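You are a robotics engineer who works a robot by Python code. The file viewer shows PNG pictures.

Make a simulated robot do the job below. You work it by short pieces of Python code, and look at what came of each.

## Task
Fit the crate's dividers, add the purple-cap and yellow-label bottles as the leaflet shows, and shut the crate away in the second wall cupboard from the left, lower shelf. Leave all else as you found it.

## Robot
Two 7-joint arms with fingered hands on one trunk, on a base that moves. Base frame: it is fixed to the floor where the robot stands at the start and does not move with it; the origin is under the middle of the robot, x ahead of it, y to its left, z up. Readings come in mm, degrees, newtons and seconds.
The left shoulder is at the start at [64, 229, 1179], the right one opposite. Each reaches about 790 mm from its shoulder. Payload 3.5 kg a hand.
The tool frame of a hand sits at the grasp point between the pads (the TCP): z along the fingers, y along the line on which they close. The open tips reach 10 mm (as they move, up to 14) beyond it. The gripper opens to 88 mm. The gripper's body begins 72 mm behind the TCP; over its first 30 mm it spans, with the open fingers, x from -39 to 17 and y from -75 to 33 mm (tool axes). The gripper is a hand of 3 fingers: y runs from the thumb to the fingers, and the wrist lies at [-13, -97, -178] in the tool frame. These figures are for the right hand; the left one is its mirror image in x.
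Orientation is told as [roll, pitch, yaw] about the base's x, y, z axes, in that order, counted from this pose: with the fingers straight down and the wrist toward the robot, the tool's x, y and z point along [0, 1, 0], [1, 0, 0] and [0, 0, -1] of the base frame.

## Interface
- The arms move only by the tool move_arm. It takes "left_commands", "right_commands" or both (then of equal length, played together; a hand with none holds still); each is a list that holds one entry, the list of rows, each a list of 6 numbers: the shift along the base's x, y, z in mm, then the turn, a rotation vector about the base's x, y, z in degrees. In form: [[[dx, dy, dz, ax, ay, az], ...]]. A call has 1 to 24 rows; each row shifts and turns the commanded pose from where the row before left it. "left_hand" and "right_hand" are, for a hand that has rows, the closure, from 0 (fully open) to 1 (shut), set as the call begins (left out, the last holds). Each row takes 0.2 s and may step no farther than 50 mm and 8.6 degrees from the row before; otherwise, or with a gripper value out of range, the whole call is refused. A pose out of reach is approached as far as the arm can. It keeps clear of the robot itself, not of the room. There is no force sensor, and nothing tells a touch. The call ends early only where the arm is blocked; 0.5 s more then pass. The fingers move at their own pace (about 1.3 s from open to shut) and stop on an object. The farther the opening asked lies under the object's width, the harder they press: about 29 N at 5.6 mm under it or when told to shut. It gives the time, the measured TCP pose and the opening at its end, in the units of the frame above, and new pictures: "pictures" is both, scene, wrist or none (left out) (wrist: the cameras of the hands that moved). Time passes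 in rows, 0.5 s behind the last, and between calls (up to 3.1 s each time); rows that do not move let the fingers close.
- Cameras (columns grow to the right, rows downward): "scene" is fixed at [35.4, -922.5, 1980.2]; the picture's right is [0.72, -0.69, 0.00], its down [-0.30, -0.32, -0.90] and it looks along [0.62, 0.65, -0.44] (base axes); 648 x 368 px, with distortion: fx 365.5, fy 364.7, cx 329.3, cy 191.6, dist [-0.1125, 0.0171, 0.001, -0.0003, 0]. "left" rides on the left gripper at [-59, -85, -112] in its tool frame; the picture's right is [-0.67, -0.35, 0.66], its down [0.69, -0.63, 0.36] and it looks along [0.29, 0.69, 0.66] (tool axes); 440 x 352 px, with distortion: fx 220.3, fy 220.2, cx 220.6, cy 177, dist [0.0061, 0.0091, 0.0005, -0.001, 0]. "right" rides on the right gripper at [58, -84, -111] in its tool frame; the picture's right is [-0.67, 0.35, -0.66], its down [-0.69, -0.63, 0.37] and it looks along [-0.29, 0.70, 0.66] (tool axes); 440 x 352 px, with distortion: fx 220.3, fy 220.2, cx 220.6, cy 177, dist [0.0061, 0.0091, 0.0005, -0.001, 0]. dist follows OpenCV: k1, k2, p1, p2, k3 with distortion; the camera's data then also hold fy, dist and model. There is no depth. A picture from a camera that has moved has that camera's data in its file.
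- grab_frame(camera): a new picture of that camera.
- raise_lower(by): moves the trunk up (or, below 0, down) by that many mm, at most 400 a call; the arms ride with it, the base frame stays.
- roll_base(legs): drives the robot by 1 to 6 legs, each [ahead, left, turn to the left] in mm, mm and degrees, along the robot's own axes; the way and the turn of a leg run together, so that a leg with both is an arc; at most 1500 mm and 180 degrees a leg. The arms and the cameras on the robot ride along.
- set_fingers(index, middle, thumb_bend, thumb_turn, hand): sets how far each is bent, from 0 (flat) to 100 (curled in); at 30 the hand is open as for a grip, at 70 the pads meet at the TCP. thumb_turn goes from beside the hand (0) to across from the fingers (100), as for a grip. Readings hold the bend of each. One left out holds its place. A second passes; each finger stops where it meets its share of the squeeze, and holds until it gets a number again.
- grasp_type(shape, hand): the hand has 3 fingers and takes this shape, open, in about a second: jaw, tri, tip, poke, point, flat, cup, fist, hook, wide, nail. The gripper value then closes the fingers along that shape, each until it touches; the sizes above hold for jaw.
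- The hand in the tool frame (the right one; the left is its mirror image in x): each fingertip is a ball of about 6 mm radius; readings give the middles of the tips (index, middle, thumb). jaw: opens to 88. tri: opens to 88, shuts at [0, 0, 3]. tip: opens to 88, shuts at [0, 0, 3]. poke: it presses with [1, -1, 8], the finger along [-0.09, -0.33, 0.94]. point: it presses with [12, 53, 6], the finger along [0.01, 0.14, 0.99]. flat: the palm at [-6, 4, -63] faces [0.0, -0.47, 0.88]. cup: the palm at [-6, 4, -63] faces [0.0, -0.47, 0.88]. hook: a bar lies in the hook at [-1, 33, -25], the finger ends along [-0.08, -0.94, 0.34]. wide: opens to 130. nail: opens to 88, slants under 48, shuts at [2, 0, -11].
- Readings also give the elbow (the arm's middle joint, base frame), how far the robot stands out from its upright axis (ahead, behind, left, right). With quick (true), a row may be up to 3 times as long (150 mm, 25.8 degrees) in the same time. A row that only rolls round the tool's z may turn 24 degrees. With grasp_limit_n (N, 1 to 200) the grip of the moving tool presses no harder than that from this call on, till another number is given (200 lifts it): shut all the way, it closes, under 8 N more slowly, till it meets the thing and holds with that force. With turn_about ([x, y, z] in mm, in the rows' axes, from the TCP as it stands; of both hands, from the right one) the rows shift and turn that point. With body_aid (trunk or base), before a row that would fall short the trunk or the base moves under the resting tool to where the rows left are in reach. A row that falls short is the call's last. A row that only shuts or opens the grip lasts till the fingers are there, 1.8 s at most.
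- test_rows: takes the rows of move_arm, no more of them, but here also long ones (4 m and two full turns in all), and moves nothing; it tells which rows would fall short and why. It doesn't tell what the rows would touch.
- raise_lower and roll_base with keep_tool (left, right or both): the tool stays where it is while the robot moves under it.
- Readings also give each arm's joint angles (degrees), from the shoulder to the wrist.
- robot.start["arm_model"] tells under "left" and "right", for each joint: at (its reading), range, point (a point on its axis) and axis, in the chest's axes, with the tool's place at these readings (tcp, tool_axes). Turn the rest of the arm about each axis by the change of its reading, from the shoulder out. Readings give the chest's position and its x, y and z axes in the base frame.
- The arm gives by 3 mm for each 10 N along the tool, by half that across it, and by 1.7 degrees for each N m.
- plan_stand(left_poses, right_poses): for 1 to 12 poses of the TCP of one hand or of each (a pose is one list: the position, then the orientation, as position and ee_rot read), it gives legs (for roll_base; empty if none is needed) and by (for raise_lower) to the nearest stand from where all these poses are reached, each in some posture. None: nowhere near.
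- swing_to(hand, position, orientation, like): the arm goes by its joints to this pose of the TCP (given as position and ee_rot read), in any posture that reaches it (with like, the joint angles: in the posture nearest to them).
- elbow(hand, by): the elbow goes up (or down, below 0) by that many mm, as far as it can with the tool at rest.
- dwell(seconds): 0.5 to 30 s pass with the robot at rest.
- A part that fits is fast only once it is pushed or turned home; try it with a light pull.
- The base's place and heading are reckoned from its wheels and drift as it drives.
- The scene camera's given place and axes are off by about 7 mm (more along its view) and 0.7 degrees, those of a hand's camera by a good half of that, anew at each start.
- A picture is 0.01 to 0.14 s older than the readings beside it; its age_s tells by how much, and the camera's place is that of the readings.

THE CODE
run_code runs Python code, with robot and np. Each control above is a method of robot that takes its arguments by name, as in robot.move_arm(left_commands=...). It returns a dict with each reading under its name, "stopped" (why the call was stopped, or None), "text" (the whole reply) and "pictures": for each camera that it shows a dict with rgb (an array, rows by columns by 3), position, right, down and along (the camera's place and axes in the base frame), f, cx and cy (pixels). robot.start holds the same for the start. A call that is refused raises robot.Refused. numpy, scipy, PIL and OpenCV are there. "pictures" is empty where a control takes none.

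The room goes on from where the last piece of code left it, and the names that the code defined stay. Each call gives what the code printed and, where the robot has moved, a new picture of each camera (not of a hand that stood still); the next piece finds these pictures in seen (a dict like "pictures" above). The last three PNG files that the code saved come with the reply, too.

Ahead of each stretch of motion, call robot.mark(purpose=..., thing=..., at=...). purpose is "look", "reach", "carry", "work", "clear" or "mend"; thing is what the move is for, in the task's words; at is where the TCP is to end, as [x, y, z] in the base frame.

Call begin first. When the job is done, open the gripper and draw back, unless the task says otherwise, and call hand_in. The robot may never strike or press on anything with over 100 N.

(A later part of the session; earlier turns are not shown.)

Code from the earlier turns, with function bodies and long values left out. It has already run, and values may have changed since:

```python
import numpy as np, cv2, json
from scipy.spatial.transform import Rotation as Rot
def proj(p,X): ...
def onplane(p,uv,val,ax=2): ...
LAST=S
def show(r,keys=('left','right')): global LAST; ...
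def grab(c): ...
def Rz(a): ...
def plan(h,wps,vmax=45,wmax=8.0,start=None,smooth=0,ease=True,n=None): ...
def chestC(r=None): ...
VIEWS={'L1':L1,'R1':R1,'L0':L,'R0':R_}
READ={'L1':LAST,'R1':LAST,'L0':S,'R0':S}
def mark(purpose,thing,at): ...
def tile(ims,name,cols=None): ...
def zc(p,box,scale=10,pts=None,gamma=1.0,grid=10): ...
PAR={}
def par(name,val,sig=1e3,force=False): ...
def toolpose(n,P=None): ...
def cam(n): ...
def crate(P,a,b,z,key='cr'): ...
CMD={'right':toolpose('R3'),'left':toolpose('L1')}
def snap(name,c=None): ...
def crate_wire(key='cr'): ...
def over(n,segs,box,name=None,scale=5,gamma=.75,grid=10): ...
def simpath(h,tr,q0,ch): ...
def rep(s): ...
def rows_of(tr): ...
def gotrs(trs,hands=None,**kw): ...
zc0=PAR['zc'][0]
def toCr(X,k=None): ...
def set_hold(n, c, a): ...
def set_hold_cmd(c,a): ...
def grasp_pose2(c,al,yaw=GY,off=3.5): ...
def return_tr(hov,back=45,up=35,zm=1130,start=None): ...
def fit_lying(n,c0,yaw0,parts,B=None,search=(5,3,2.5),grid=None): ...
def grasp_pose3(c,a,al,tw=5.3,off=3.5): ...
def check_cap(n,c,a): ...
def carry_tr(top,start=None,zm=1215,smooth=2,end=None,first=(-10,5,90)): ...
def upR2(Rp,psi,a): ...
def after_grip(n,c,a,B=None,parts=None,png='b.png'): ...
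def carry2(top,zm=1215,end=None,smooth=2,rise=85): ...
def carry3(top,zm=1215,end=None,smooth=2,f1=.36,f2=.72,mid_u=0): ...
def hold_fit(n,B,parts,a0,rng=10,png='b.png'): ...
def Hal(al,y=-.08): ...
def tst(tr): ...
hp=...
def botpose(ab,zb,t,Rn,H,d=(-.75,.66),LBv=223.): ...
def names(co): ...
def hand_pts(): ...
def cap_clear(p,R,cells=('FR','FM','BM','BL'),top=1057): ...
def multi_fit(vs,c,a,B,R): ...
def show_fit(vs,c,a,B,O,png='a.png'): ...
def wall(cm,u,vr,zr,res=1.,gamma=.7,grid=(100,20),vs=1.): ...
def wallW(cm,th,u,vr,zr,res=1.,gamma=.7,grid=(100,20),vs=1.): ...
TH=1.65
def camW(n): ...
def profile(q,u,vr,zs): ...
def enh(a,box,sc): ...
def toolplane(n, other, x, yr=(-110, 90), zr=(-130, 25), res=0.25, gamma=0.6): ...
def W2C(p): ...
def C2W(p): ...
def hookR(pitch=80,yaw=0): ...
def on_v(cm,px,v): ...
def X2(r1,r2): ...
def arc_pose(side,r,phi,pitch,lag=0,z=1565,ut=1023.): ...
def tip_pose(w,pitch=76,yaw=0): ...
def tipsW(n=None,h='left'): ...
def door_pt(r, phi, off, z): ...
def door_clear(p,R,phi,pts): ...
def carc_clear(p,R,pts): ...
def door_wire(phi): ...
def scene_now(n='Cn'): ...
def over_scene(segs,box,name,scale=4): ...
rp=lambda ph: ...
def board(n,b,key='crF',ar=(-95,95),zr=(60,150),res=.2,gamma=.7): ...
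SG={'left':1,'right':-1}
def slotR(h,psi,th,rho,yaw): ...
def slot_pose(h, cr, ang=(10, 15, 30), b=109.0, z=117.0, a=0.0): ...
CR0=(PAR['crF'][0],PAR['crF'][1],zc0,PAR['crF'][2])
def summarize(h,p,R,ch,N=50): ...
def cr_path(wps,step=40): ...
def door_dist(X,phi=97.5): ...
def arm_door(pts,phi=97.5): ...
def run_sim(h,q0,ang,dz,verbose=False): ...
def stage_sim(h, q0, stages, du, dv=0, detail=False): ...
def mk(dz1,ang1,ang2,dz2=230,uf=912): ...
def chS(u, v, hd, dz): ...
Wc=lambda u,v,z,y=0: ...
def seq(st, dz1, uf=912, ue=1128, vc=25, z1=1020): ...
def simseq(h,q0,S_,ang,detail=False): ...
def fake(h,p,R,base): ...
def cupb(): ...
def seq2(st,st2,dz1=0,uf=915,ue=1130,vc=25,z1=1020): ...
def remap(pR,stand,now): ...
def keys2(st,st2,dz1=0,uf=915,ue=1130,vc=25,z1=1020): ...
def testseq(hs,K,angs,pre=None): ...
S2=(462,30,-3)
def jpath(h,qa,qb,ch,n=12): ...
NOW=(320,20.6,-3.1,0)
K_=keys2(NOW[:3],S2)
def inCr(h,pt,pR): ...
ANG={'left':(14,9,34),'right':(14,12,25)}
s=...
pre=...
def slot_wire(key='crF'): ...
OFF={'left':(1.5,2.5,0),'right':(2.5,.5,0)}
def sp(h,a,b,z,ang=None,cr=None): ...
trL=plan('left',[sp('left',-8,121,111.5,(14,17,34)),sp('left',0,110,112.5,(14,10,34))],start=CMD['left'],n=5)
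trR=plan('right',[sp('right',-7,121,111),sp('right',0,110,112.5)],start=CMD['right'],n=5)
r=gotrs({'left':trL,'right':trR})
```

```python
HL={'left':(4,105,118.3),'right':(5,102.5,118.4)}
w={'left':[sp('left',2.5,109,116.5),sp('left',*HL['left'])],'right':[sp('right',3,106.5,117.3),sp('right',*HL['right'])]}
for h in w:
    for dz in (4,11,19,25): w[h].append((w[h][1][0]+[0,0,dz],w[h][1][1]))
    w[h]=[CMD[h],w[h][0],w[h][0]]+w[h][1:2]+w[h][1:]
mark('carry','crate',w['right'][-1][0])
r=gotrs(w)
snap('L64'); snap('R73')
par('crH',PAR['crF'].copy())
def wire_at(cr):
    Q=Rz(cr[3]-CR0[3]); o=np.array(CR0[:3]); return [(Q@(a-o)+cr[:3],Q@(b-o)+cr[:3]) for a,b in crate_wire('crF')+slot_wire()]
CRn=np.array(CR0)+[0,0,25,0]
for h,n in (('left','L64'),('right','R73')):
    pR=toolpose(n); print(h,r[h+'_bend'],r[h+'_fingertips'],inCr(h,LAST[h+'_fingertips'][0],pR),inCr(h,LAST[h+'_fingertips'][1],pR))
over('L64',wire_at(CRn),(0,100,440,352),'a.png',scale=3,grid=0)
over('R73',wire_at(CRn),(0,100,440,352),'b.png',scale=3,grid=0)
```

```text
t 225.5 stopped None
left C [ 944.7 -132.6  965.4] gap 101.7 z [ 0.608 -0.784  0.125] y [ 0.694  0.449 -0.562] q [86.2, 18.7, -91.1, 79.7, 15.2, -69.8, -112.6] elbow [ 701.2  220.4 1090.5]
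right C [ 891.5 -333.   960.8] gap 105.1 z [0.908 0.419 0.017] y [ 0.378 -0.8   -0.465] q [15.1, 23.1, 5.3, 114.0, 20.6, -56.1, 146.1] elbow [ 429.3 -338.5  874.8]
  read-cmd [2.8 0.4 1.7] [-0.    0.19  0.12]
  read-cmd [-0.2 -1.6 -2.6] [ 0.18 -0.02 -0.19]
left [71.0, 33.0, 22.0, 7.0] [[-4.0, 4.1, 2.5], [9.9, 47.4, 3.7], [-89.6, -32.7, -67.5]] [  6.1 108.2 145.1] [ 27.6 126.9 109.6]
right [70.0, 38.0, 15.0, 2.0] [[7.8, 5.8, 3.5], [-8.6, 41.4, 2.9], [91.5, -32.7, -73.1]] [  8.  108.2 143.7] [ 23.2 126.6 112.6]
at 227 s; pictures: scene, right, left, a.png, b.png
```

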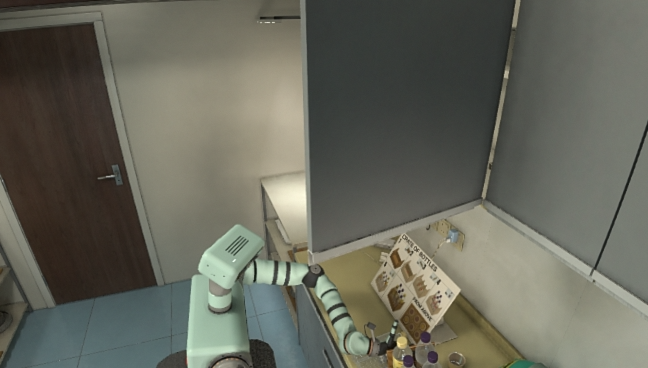

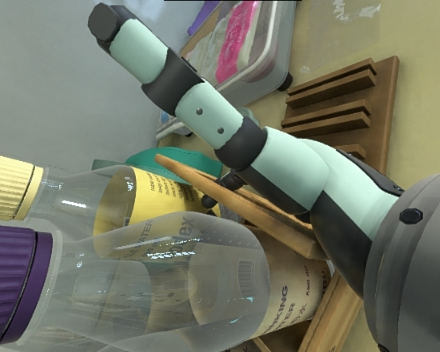

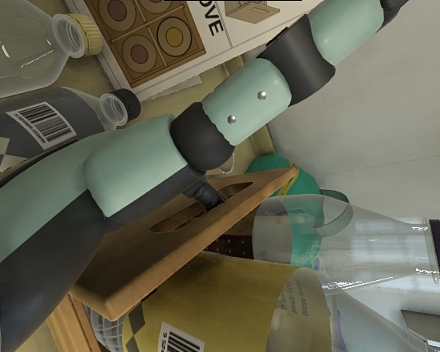

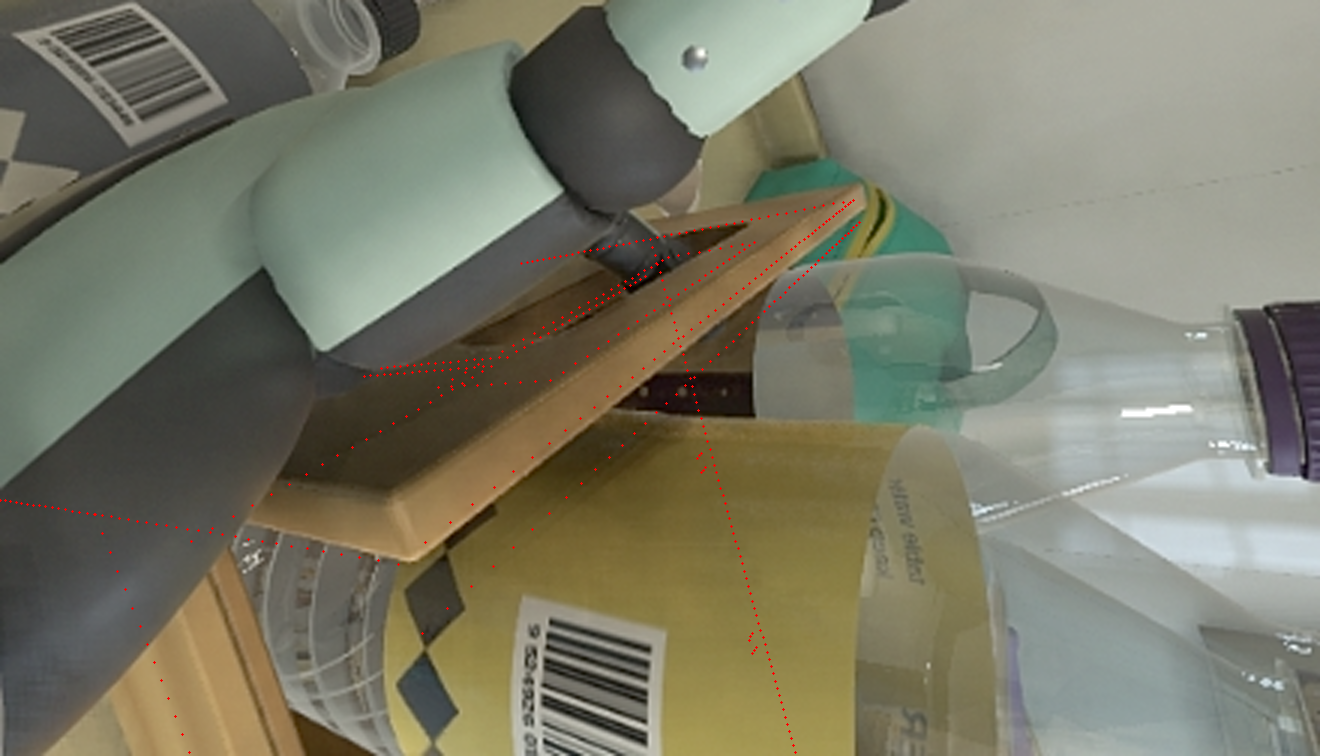

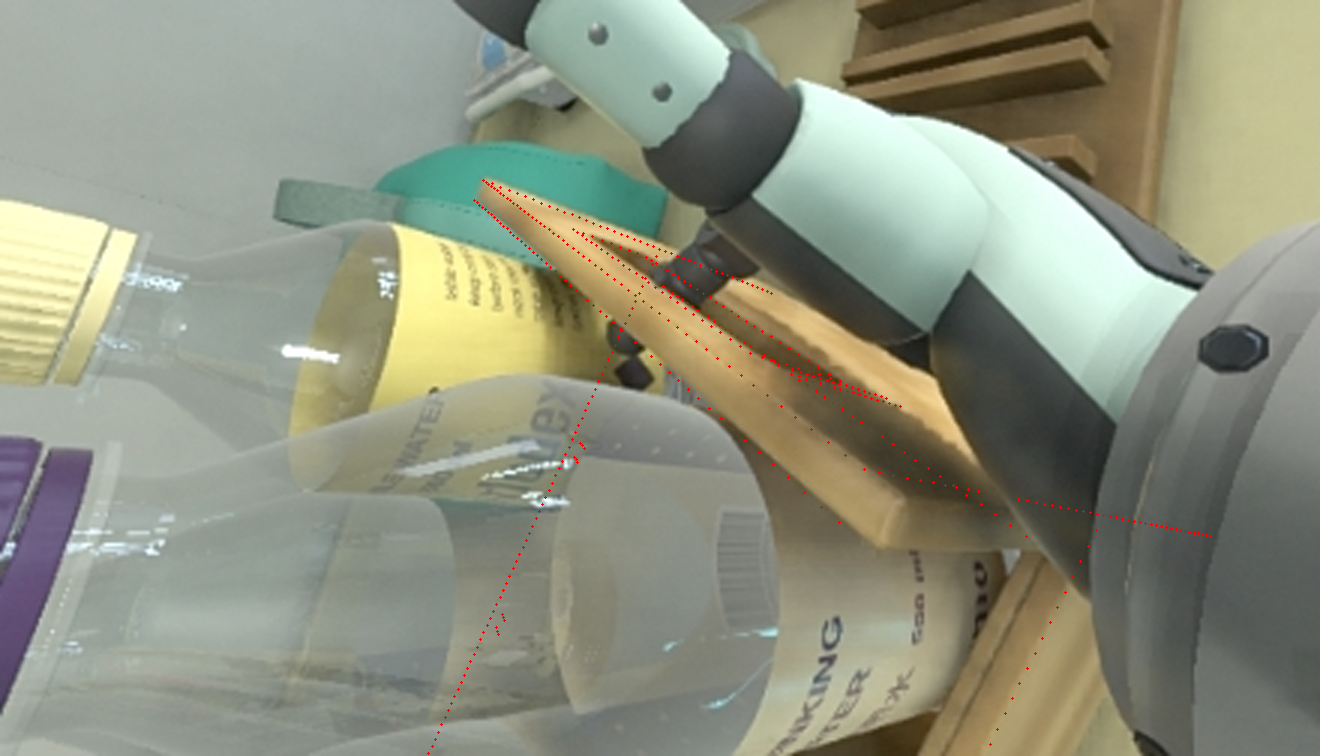

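```python
from scipy.optimize import least_squares
px=lambda x,y:np.array([(x+.5)/3-.5,(y+.5)/3-.5+100])
F={'L':[((875,200),138.),((508,602),138.),((485,535),137.),((272,560),64.7)],'R':[((462,190),138.),((768,527),138.),((788,480),137.),((975,548),64.7)]}
P3={k:[onplane(cam(n),px(*p),zc0+z) for p,z in F[k]] for k,n in (('L','L63'),('R','R72'))}
for k in P3: print(k,[(toCr(p)-[0,0,zc0]).round(1).tolist() for p in P3[k]])
piv=np.array([CR0[0],CR0[1],zc0+122.5])
def fitcr(obs):
    def res(x):
        Q=Rz(CR0[3])@Rz(x[3])@Rot.from_rotvec(np.radians([x[4],x[5],0])).as_matrix()@Rz(-CR0[3]); o=[]
        for k,(n,pts) in obs.items():
            for p,q in zip(P3[k],pts):
                if q is not None: o+=list(proj(cam(n),Q@(p-piv)+piv+x[:3])[0]-px(*q))
        return np.array(o)
    x0=np.zeros(6); x0[:3]=(toolpose(obs['L'][0])[0]+toolpose(obs['R'][0])[0])/2-(toolpose('L63')[0]+toolpose('R72')[0])/2
    s=least_squares(res,x0,loss='soft_l1'); print('shift',s.x[:3].round(1),'yaw %.1f roll %.1f pitch(+ = far side down) %.1f'%tuple(s.x[3:]),'res',s.fun.round(1)); return s.x
x=fitcr({'L':('L64',[(858,183),(413,560),(392,497),(228,548)]),'R':('R73',[(487,180),(878,547),(893,500),(1030,552)])})
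print(Rz(-CR0[3])@x[:3])
```

```text
L [[75.7, 122.4, 138.0], [-79.7, 115.6, 138.0], [-79.1, 122.3, 137.0], [-69.8, 104.4, 64.7]]
R [[81.4, -119.2, 138.0], [-79.9, -113.4, 138.0], [-78.8, -119.3, 137.0], [-71.1, -107.3, 64.7]]
shift [-0.7  0.2 24.3] yaw -1.3 roll 0.5 pitch(+ = far side down) -2.0 res [-0.2  5.3 -0.2  0.9  0.1 -0.4 -0.4 -6.4 -0.1 -0.7 -1.1  0.1  0.5 -0.4
 -0.2  0.5]
[-0.70048623  0.03839168 24.29090078]
at 227 s; pictures: none, as the robot has not moved
```

```python
def ctraj(wps,n,smooth=6):
    W=np.array(wps,float); d=np.r_[0,np.cumsum(np.linalg.norm(np.diff(W[:,:3],axis=0),axis=1))]; s=np.linspace(0,d[-1],200)
    D=np.stack([np.interp(s,d,W[:,j]) for j in range(4)],1)
    if smooth:
        w=int(smooth*4); k=np.ones(2*w+1)/(2*w+1); B=np.vstack([2*D[0]-D[w:0:-1],D,2*D[-1]-D[-2:-w-2:-1]]); D=np.stack([np.convolve(B[:,j],k,'valid') for j in range(4)],1)
    t=np.linspace(0,1,n+1); vel=np.minimum(1,np.minimum((np.arange(n)+.7)/4,(n-np.arange(n)-.3)/4)); f=np.r_[0,np.cumsum(vel)]/vel.sum()
    return [np.array([np.interp(x*199,np.arange(200),D[:,j]) for j in range(4)]) for x in f]
def htr(C_): return {h:[CMD[h]]+[sp(h,*HL[h],cr=c) for c in C_[1:]] for h in ('left','right')}
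def test2(T): return robot.test_rows(**{h+'_commands':[rows_of(T[h])] for h in T})['text'].split('fingertips')[0][:400]
CRc=np.array(CR0)+[0,0,25,0]
C_=ctraj([CRc,(914,-232,915,-14.5),(912,-130,985,-7),Wc(912,25,1035)],18)
T=htr(C_); print(test2(T)); print(np.array(C_).round(0)[::2])
for h in T: print(h,rep(simpath(h,T[h],LAST[h+'_joint angles'],chestC())))
```

```text
every row is in reach
left 
[[ 9.160e+02 -2.360e+02  8.470e+02 -1.500e+01]
 [ 9.160e+02 -2.350e+02  8.610e+02 -1.500e+01]
 [ 9.150e+02 -2.290e+02  8.980e+02 -1.400e+01]
 [ 9.130e+02 -2.040e+02  9.340e+02 -1.200e+01]
 [ 9.130e+02 -1.640e+02  9.620e+02 -9.000e+00]
 [ 9.120e+02 -1.210e+02  9.860e+02 -7.000e+00]
 [ 9.120e+02 -7.600e+01  1.003e+03 -4.000e+00]
 [ 9.120e+02 -2.900e+01  1.018e+03 -1.000e+00]
 [ 9.110e+02  8.000e+00  1.030e+03  1.000e+00]
 [ 9.110e+02  2.200e+01  1.035e+03  2.000e+00]]
left err 0 marg 16(j4) q6min 69 step 5 trav 181 q0 [86, 18, -91, 79, 15, -69, -112] qe [92, 68, -77, 128, 45, -90, -116] elb [641, 439, 1209]
right err 0 marg 20(j4) q6min 56 step 5 trav 162 q0 [15, 23, 5, 113, 20, -56, 146] qe [50, -2, -4, 117, 24, -99, 151] elb [587, -184, 934]
at 229 s; pictures: scene
```

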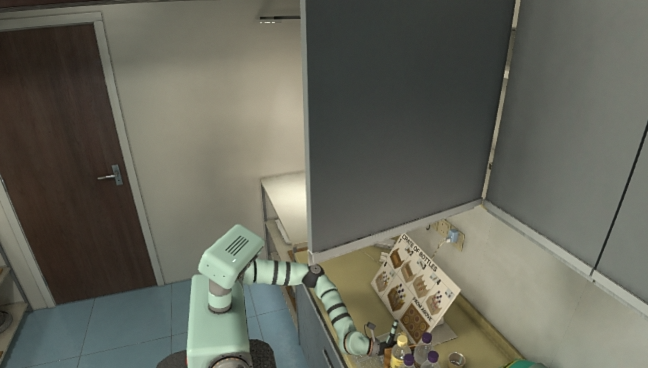

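```python
mark('carry','crate',sp('right',*HL['right'],cr=Wc(1130,25,1551))[0])
r=gotrs(T); CRc=C_[-1]
def chk(nl,nr,cr=None):
    snap(nl); snap(nr); cr=CRc if cr is None else cr
    for h,n in (('left',nl),('right',nr)):
        pR=toolpose(n); f=lambda t:(Rz(-cr[3])@(pR[0]+pR[1]@np.array(t)-cr[:3])).round(1); print(h,LAST[h+'_bend'],LAST[h+'_fingertips'][0],f(LAST[h+'_fingertips'][0]),f(LAST[h+'_fingertips'][1]))
    over(nl,wire_at(cr),(0,100,440,352),'a.png',scale=3,grid=0); over(nr,wire_at(cr),(0,100,440,352),'b.png',scale=3,grid=0)
chk('L65','R74')
```

```text
t 232.8 stopped None
left C [ 909.6  130.7 1151.5] gap 100.3 z [ 0.806 -0.579  0.122] y [ 0.539  0.634 -0.555] q [92.7, 68.3, -77.0, 127.8, 45.3, -90.8, -116.5] elbow [ 639.3  440.7 1210. ]
right C [ 915.3  -76.9 1150.7] gap 106.4 z [0.754 0.656 0.009] y [ 0.585 -0.666 -0.462] q [50.9, 6.7, -9.6, 117.5, 28.8, -100.5, 160.8] elbow [ 597.2 -226.   944.1]
  read-cmd [ 2.8  3.6 -0.5] [0.49 0.04 0.19]
  read-cmd [ 0.5  0.5 -1.1] [-0.26  0.23 -0.42]
left [72.0, 32.0, 22.0, 7.0] [-2.9, 0.1, 2.6] [  3.7 108.  119.8] [ 27.1 131.9  81.6]
right [70.0, 36.0, 15.0, 2.0] [4.0, 6.2, 3.3] [   7.3 -105.   116.1] [  22.3 -121.1   80.8]
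at 233 s; pictures: scene, right, left, a.png, b.png
```

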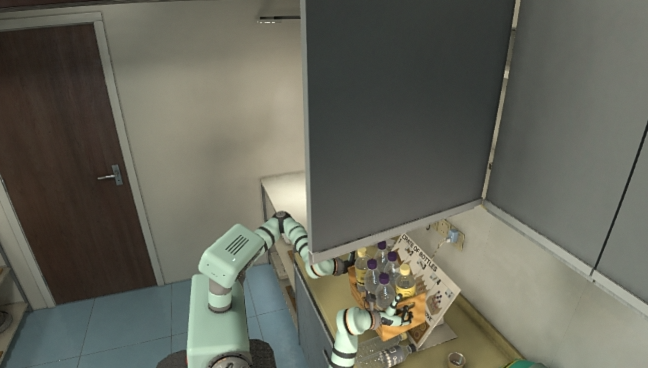

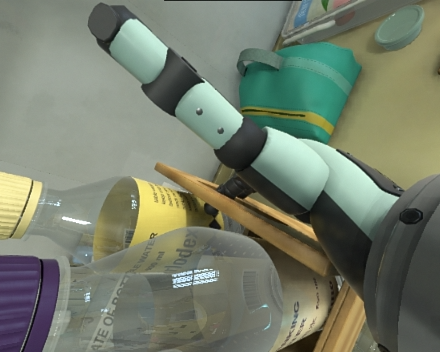

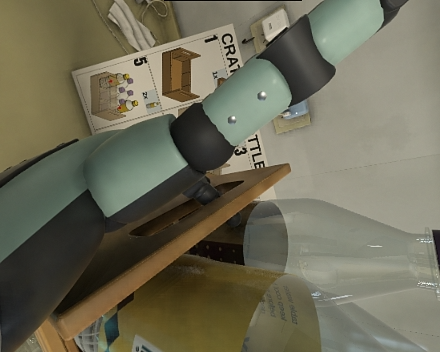

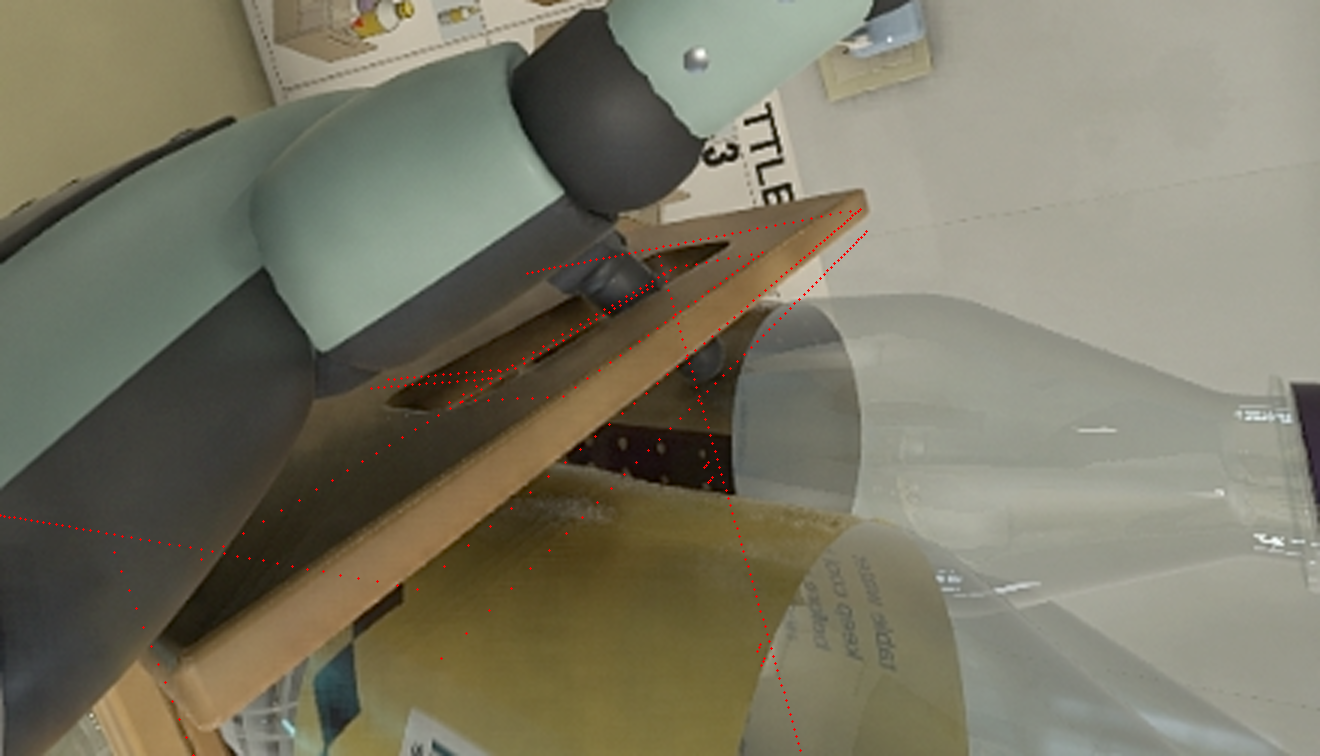

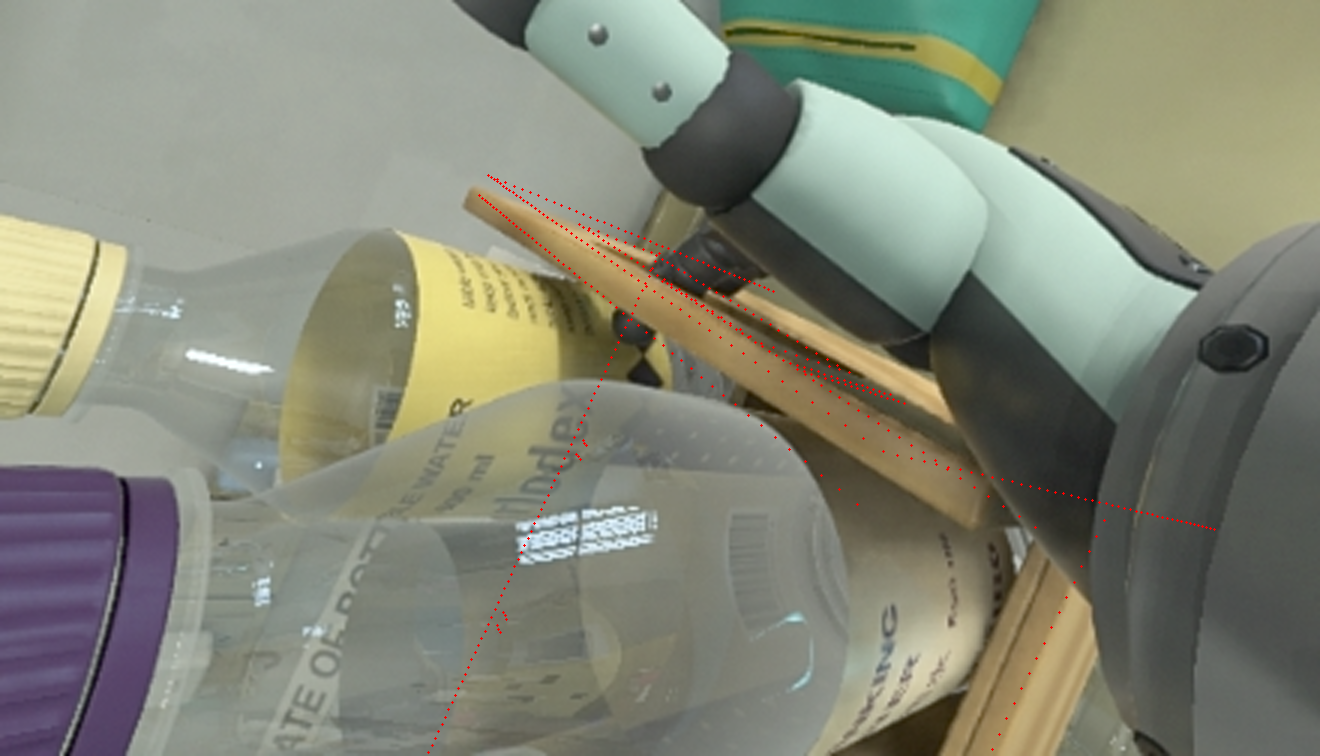

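```python
def crpose(x):
    Q=Rz(CR0[3])@Rz(x[3])@Rot.from_rotvec(np.radians([x[4],x[5],0])).as_matrix(); return piv+x[:3]-Q@[0,0,122.5],Q
def rel(x,nl,nr):
    o,Q=crpose(x); print('crate origin W',C2W(o).round(1),'yaw W %.1f'%(CR0[3]+x[3]-TH))
    for h,n in (('left',nl),('right',nr)):
        pR=toolpose(n); sx=-SG[h]; rd=READ[n]; f=lambda t:(Q.T@(pR[0]+pR[1]@np.array(t,float)-o)).round(1)
        print(h,'index',f(rd[h+'_fingertips'][0]),'middle',f(rd[h+'_fingertips'][1]),'heel',f((-10*sx,-30,-80)),'cuff',f((-8*sx,-55,-120)))
    print('lowest corners',[round(float((o+Q@[a,b,0])[2]),1) for a in(-81,81) for b in (120,-120)])
x=fitcr({'L':('L65',[(863,190),(210,728),(178,658),(140,665)]),'R':('R74',[(476,186),(975,527),(985,490),(1040,548)])}); rel(x,'L65','R74')
def wire_x(x):
    o,Q=crpose(x); M=Q@Rz(-CR0[3]); return [(M@(a-CR0[:3])+o,M@(b-CR0[:3])+o) for a,b in crate_wire('crF')+slot_wire()]
over('L65',wire_x(x),(0,100,440,352),'a.png',scale=3,grid=0); over('R74',wire_x(x),(0,100,440,352),'b.png',scale=3,grid=0)
over_scene(wire_x(x),(310,210,470,368),'c.png',scale=6)
```

```text
shift [-14.7 259.9 209.4] yaw 18.5 roll 1.2 pitch(+ = far side down) -7.4 res [ -0.6   1.2  -1.5   2.5   1.   -0.2   5.3 -28.7   0.6   2.7  -1.4   3.4
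  -0.2   0.    1.3  -4. ]
crate origin W [ 918.1   31.1 1032. ] yaw W 2.0
left index [ 16.9 104.6 119.4] middle [ 35.9 126.7  78. ] heel [-67.3 132.2 125.8] cuff [-110.2  143.7  141.9]
right index [  12.8 -108.5  120.8] middle [  22.6 -125.8   84.3] heel [ -75.6 -128.1  136.2] cuff [-118.4 -135.1  155. ]
lowest corners [1024.1, 1019.1, 1045.0, 1039.9]
at 233 s; pictures: a.png, b.png, c.png
```

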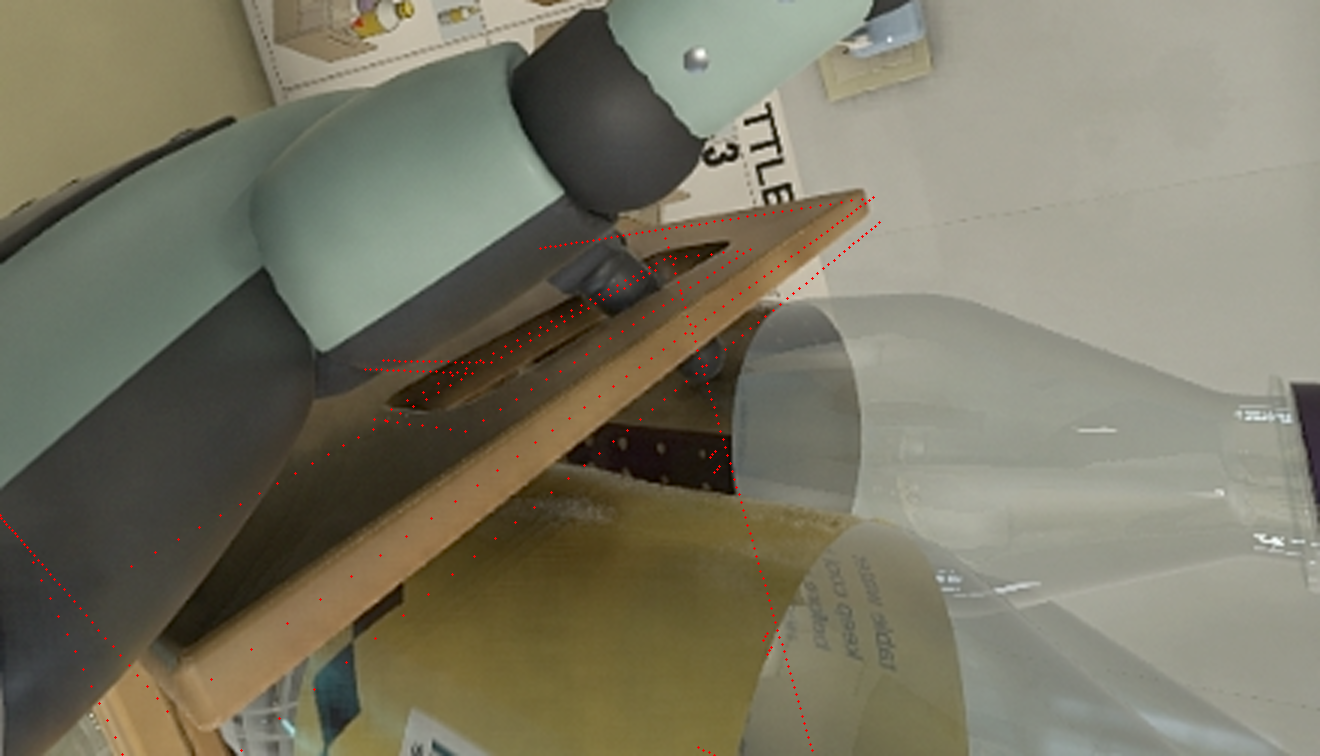

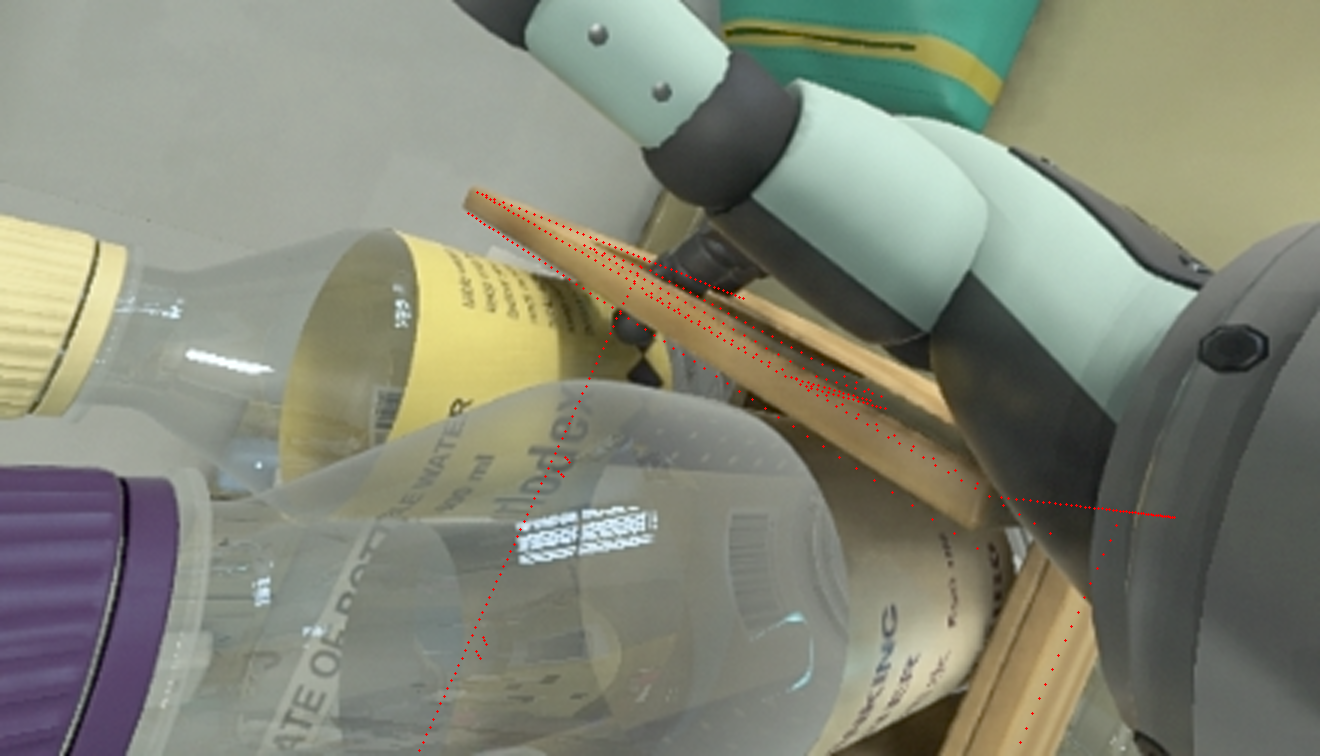

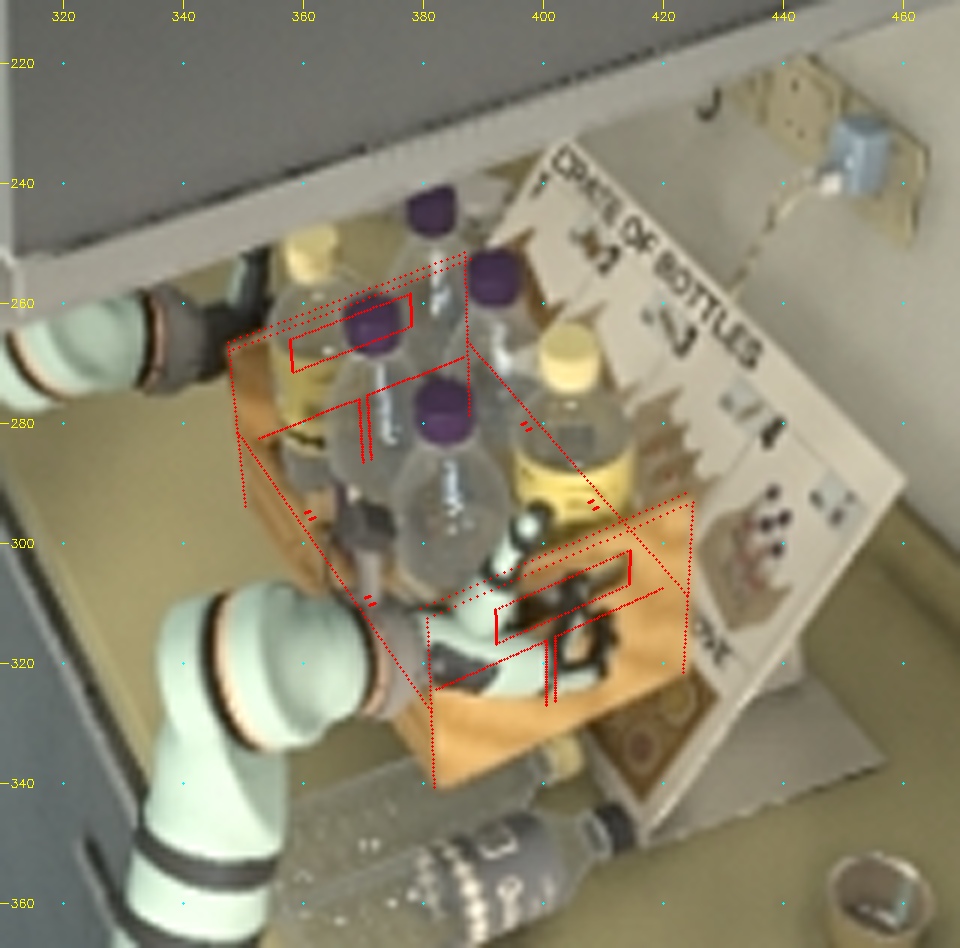

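```python
s2=grab('scene'); tile([zc(s,(330,220,520,368),4,None,.9,0),zc(s2,(330,220,520,368),4,None,.9,0)],'a.png')
def hp(h,cr,dth=0,sq=None,dz=0):
    a,b,z=HL[h]; an=ANG[h]; return sp(h,a,b-(sq or {}).get(h,0),z+dz,(an[0],an[1]+dth,an[2]),cr)
SQ={'left':4.5,'right':2.5}; S2=(462,24.7,-3.1)
KK=[np.r_[NOW,CRc],np.r_[NOW[:3],229,Wc(912,25,1430)],np.r_[NOW[:3],229,Wc(912,25,1586)],np.r_[S2,229,Wc(1090,25,1584)],np.r_[S2,229,Wc(1145,25,1580)],np.r_[S2,229,Wc(1145,25,1540)]]
for dth in (0,4,8):
    T={h:[CMD[h]]+[remap(hp(h,w[4:],dth,SQ),w[:4],NOW) for w in KK] for h in HL}; print(dth,test2(T))
```

```text
Traceback (most recent call last):
  File "code207", line 1, in <module>
    s2=grab('scene'); tile([zc(s,(330,220,520,368),4,None,.9,0),zc(s2,(330,220,520,368),4,None,.9,0)],'a.png')
                            ~~^^^^^^^^^^^^^^^^^^^^^^^^^^^^^^^^^
  File "code19", line 4, in zc
    b=io.BytesIO(); b.name='x.png'; zoom(p,box,b,scale,grid,pts,gamma); b.seek(0); return np.array(Image.open(b))
                                    ~~~~^^^^^^^^^^^^^^^^^^^^^^^^^^^^^^
  File "code2", line 23, in zoom
    a=p['rgb'] if isinstance(p,dict) else p
      ~^^^^^^^
KeyError: 'rgb'
at 233 s; pictures: none, as the robot has not moved
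```

```python
s2=grab('scene'); tile([zc(VIEWS['C'],(330,220,520,368),4,None,.9,20),zc(s2,(330,220,520,368),4,None,.9,20)],'a.png')
def hp(h,cr,dth=0,sq=None,dz=0):
    a,b,z=HL[h]; an=ANG[h]; return sp(h,a,b-(sq or {}).get(h,0),z+dz,(an[0],an[1]+dth,an[2]),cr)
SQ={'left':4.5,'right':2.5}; S2=(462,24.7,-3.1)
KK=[np.r_[NOW,CRc],np.r_[NOW[:3],229,Wc(912,25,1430)],np.r_[NOW[:3],229,Wc(912,25,1586)],np.r_[S2,229,Wc(1090,25,1584)],np.r_[S2,229,Wc(1145,25,1580)],np.r_[S2,229,Wc(1145,25,1540)]]
for dth in (0,4,8):
    T={h:[CMD[h]]+[remap(hp(h,w[4:],dth,SQ),w[:4],NOW) for w in KK] for h in HL}; print(dth,test2(T))
```

```text
0 every row is in reach
left 
4 every row is in reach
left 
8 left hand would fall short: row 5 (row 5: joint 7 at its end (1 is at the shoulder); short by 11.0 mm and 0.0 degrees; another posture of the arm reaches the last pose; with body_aid the robot looks for a place from which the rows are in reach)
left
at 233 s; pictures: scene, a.png
```

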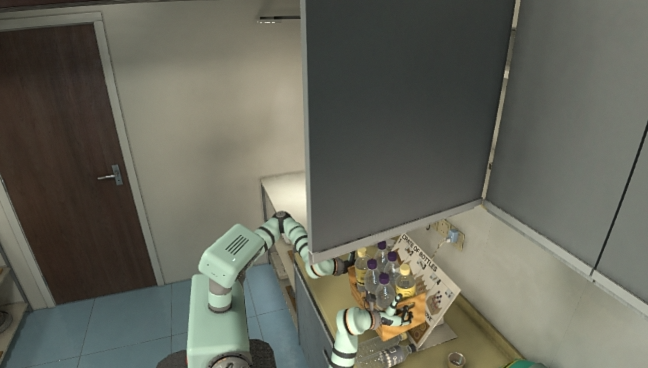

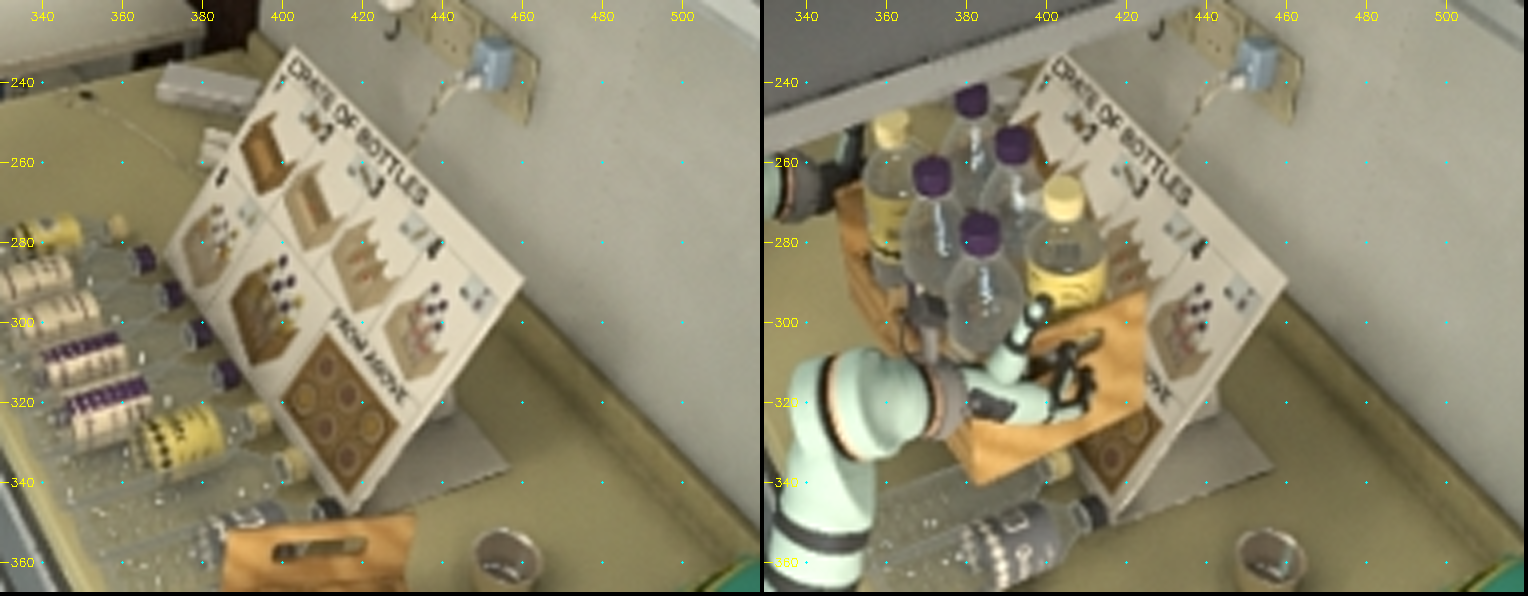

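```python
T={h:[CMD[h]] for h in HL}
for dz,f,g in ((2,.5,0),(6,1,0),(12,1,.33),(18,1,.67),(22,1,1)):
    for h in HL: T[h].append(hp(h,CRc+[0,0,dz,0],4*g,{h:SQ[h]*f}))
r=gotrs(T); CRc=CRc+[0,0,22,0]; DTH=4
chk('L66','R75')
```

```text
t 234.9 stopped None
left C [ 908.3  126.2 1175.4] gap 99.6 z [ 0.813 -0.579  0.062] y [ 0.501  0.642 -0.581] q [97.6, 69.1, -75.2, 126.7, 55.8, -90.7, -120.7] elbow [ 635.1  439.2 1232.8]
right C [ 915.9  -75.7 1173. ] gap 107.5 z [ 0.754  0.654 -0.055] y [ 0.553 -0.678 -0.483] q [57.0, 4.1, -6.1, 115.9, 34.5, -112.1, 162.5] elbow [ 618.6 -204.7  968. ]
  read-cmd [1.5 3.6 0.9] [ 0.34 -0.18  0.29]
  read-cmd [ 1.3 -0.8 -1.2] [-0.54  0.1  -0.51]
left [72.0, 31.0, 22.0, 7.0] [-3.4, -1.8, 2.2] [  1.6 102.8 122.9] [ 25.4 128.6  84.6]
right [69.0, 34.0, 15.0, 2.0] [4.3, 7.2, 2.3] [   7.5 -104.   116.3] [  22.3 -122.2   79.6]
at 236 s; pictures: scene, right, left, a.png, b.png
```

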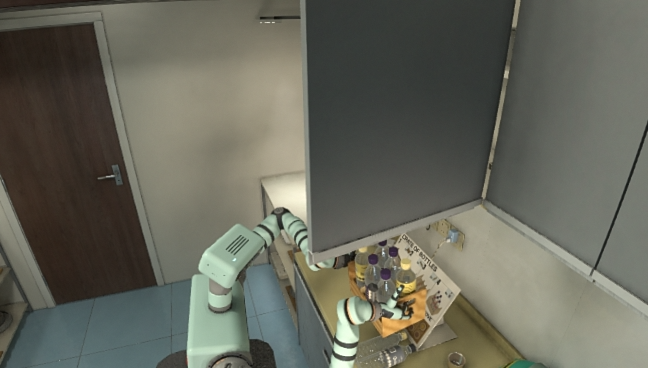

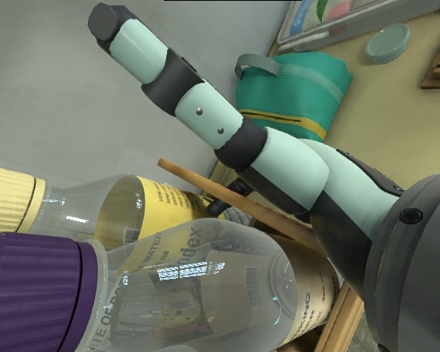

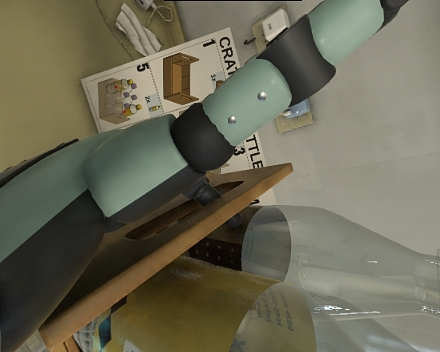

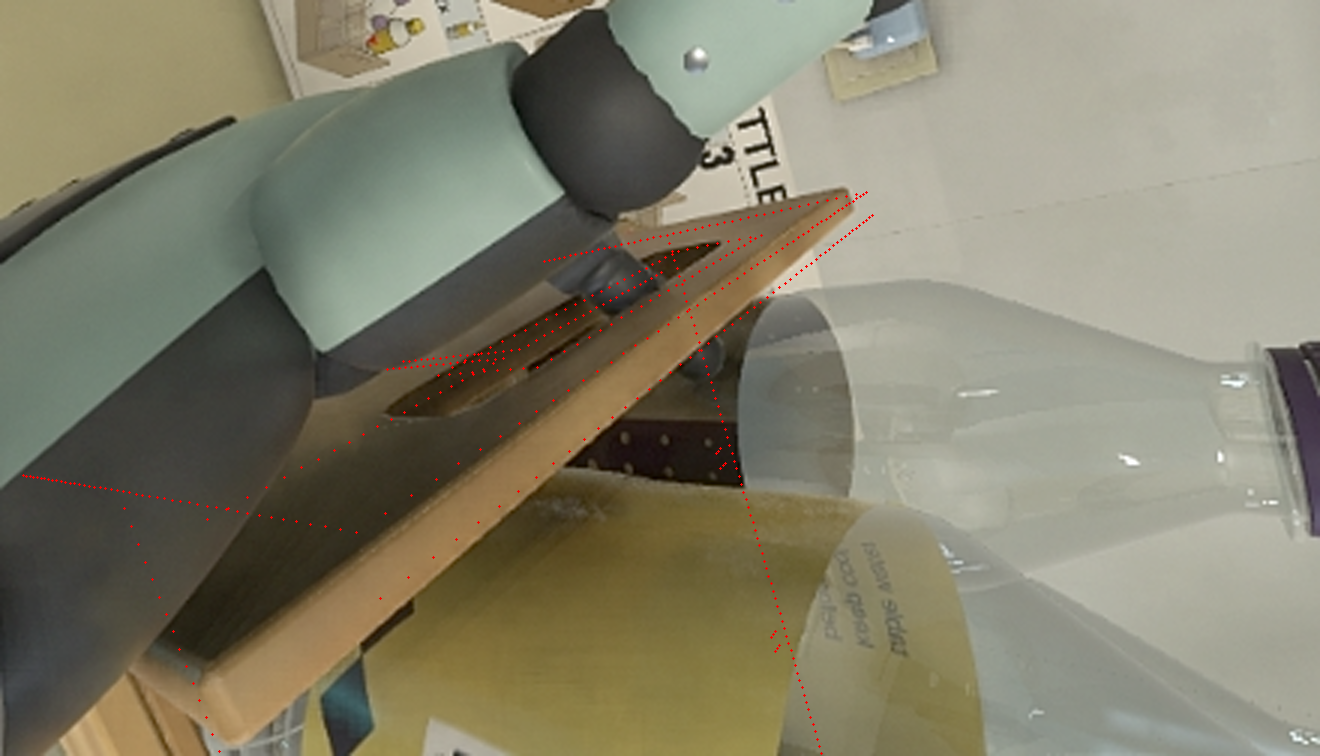

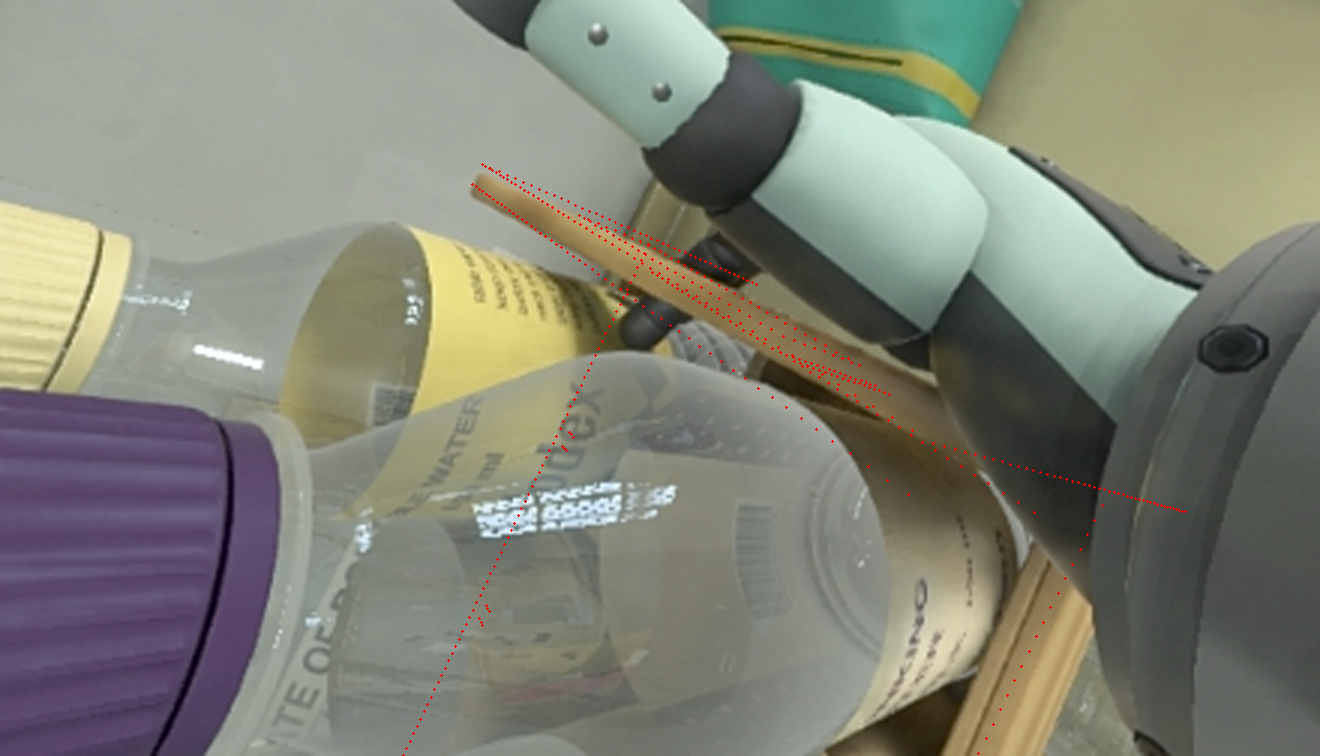

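```python
x=fitcr({'L':('L66',[(847,190),(235,742),(205,680),None]),'R':('R75',[(482,174),None,None,(1035,552)])}); rel(x,'L66','R75')
over('L66',wire_x(x),(0,100,440,352),'a.png',scale=3,grid=0); over('R75',wire_x(x),(0,100,440,352),'b.png',scale=3,grid=0)
over_scene(wire_x(x),(310,210,470,368),'c.png',scale=6)
```

```text
shift [-12.5 255.6 233.8] yaw 19.8 roll 1.1 pitch(+ = far side down) -2.0 res [  0.4  -0.9  -0.3   1.3   0.4  -3.8  -0.    1.1   2.3 -18.4]
crate origin W [ 908.7   26.2 1055.5] yaw W 3.4
left index [ 15.1 103.5 121.9] middle [ 39.  127.1  82.3] heel [-67.5 133.5 124.6] cuff [-110.7  145.6  139.4]
right index [   8.8 -103.4  119.6] middle [  21.2 -123.1   82.8] heel [ -80.3 -119.1  133. ] cuff [-123.7 -124.8  150.6]
lowest corners [1055.0, 1050.4, 1060.7, 1056.1]
at 240 s; pictures: a.png, b.png, c.png
```

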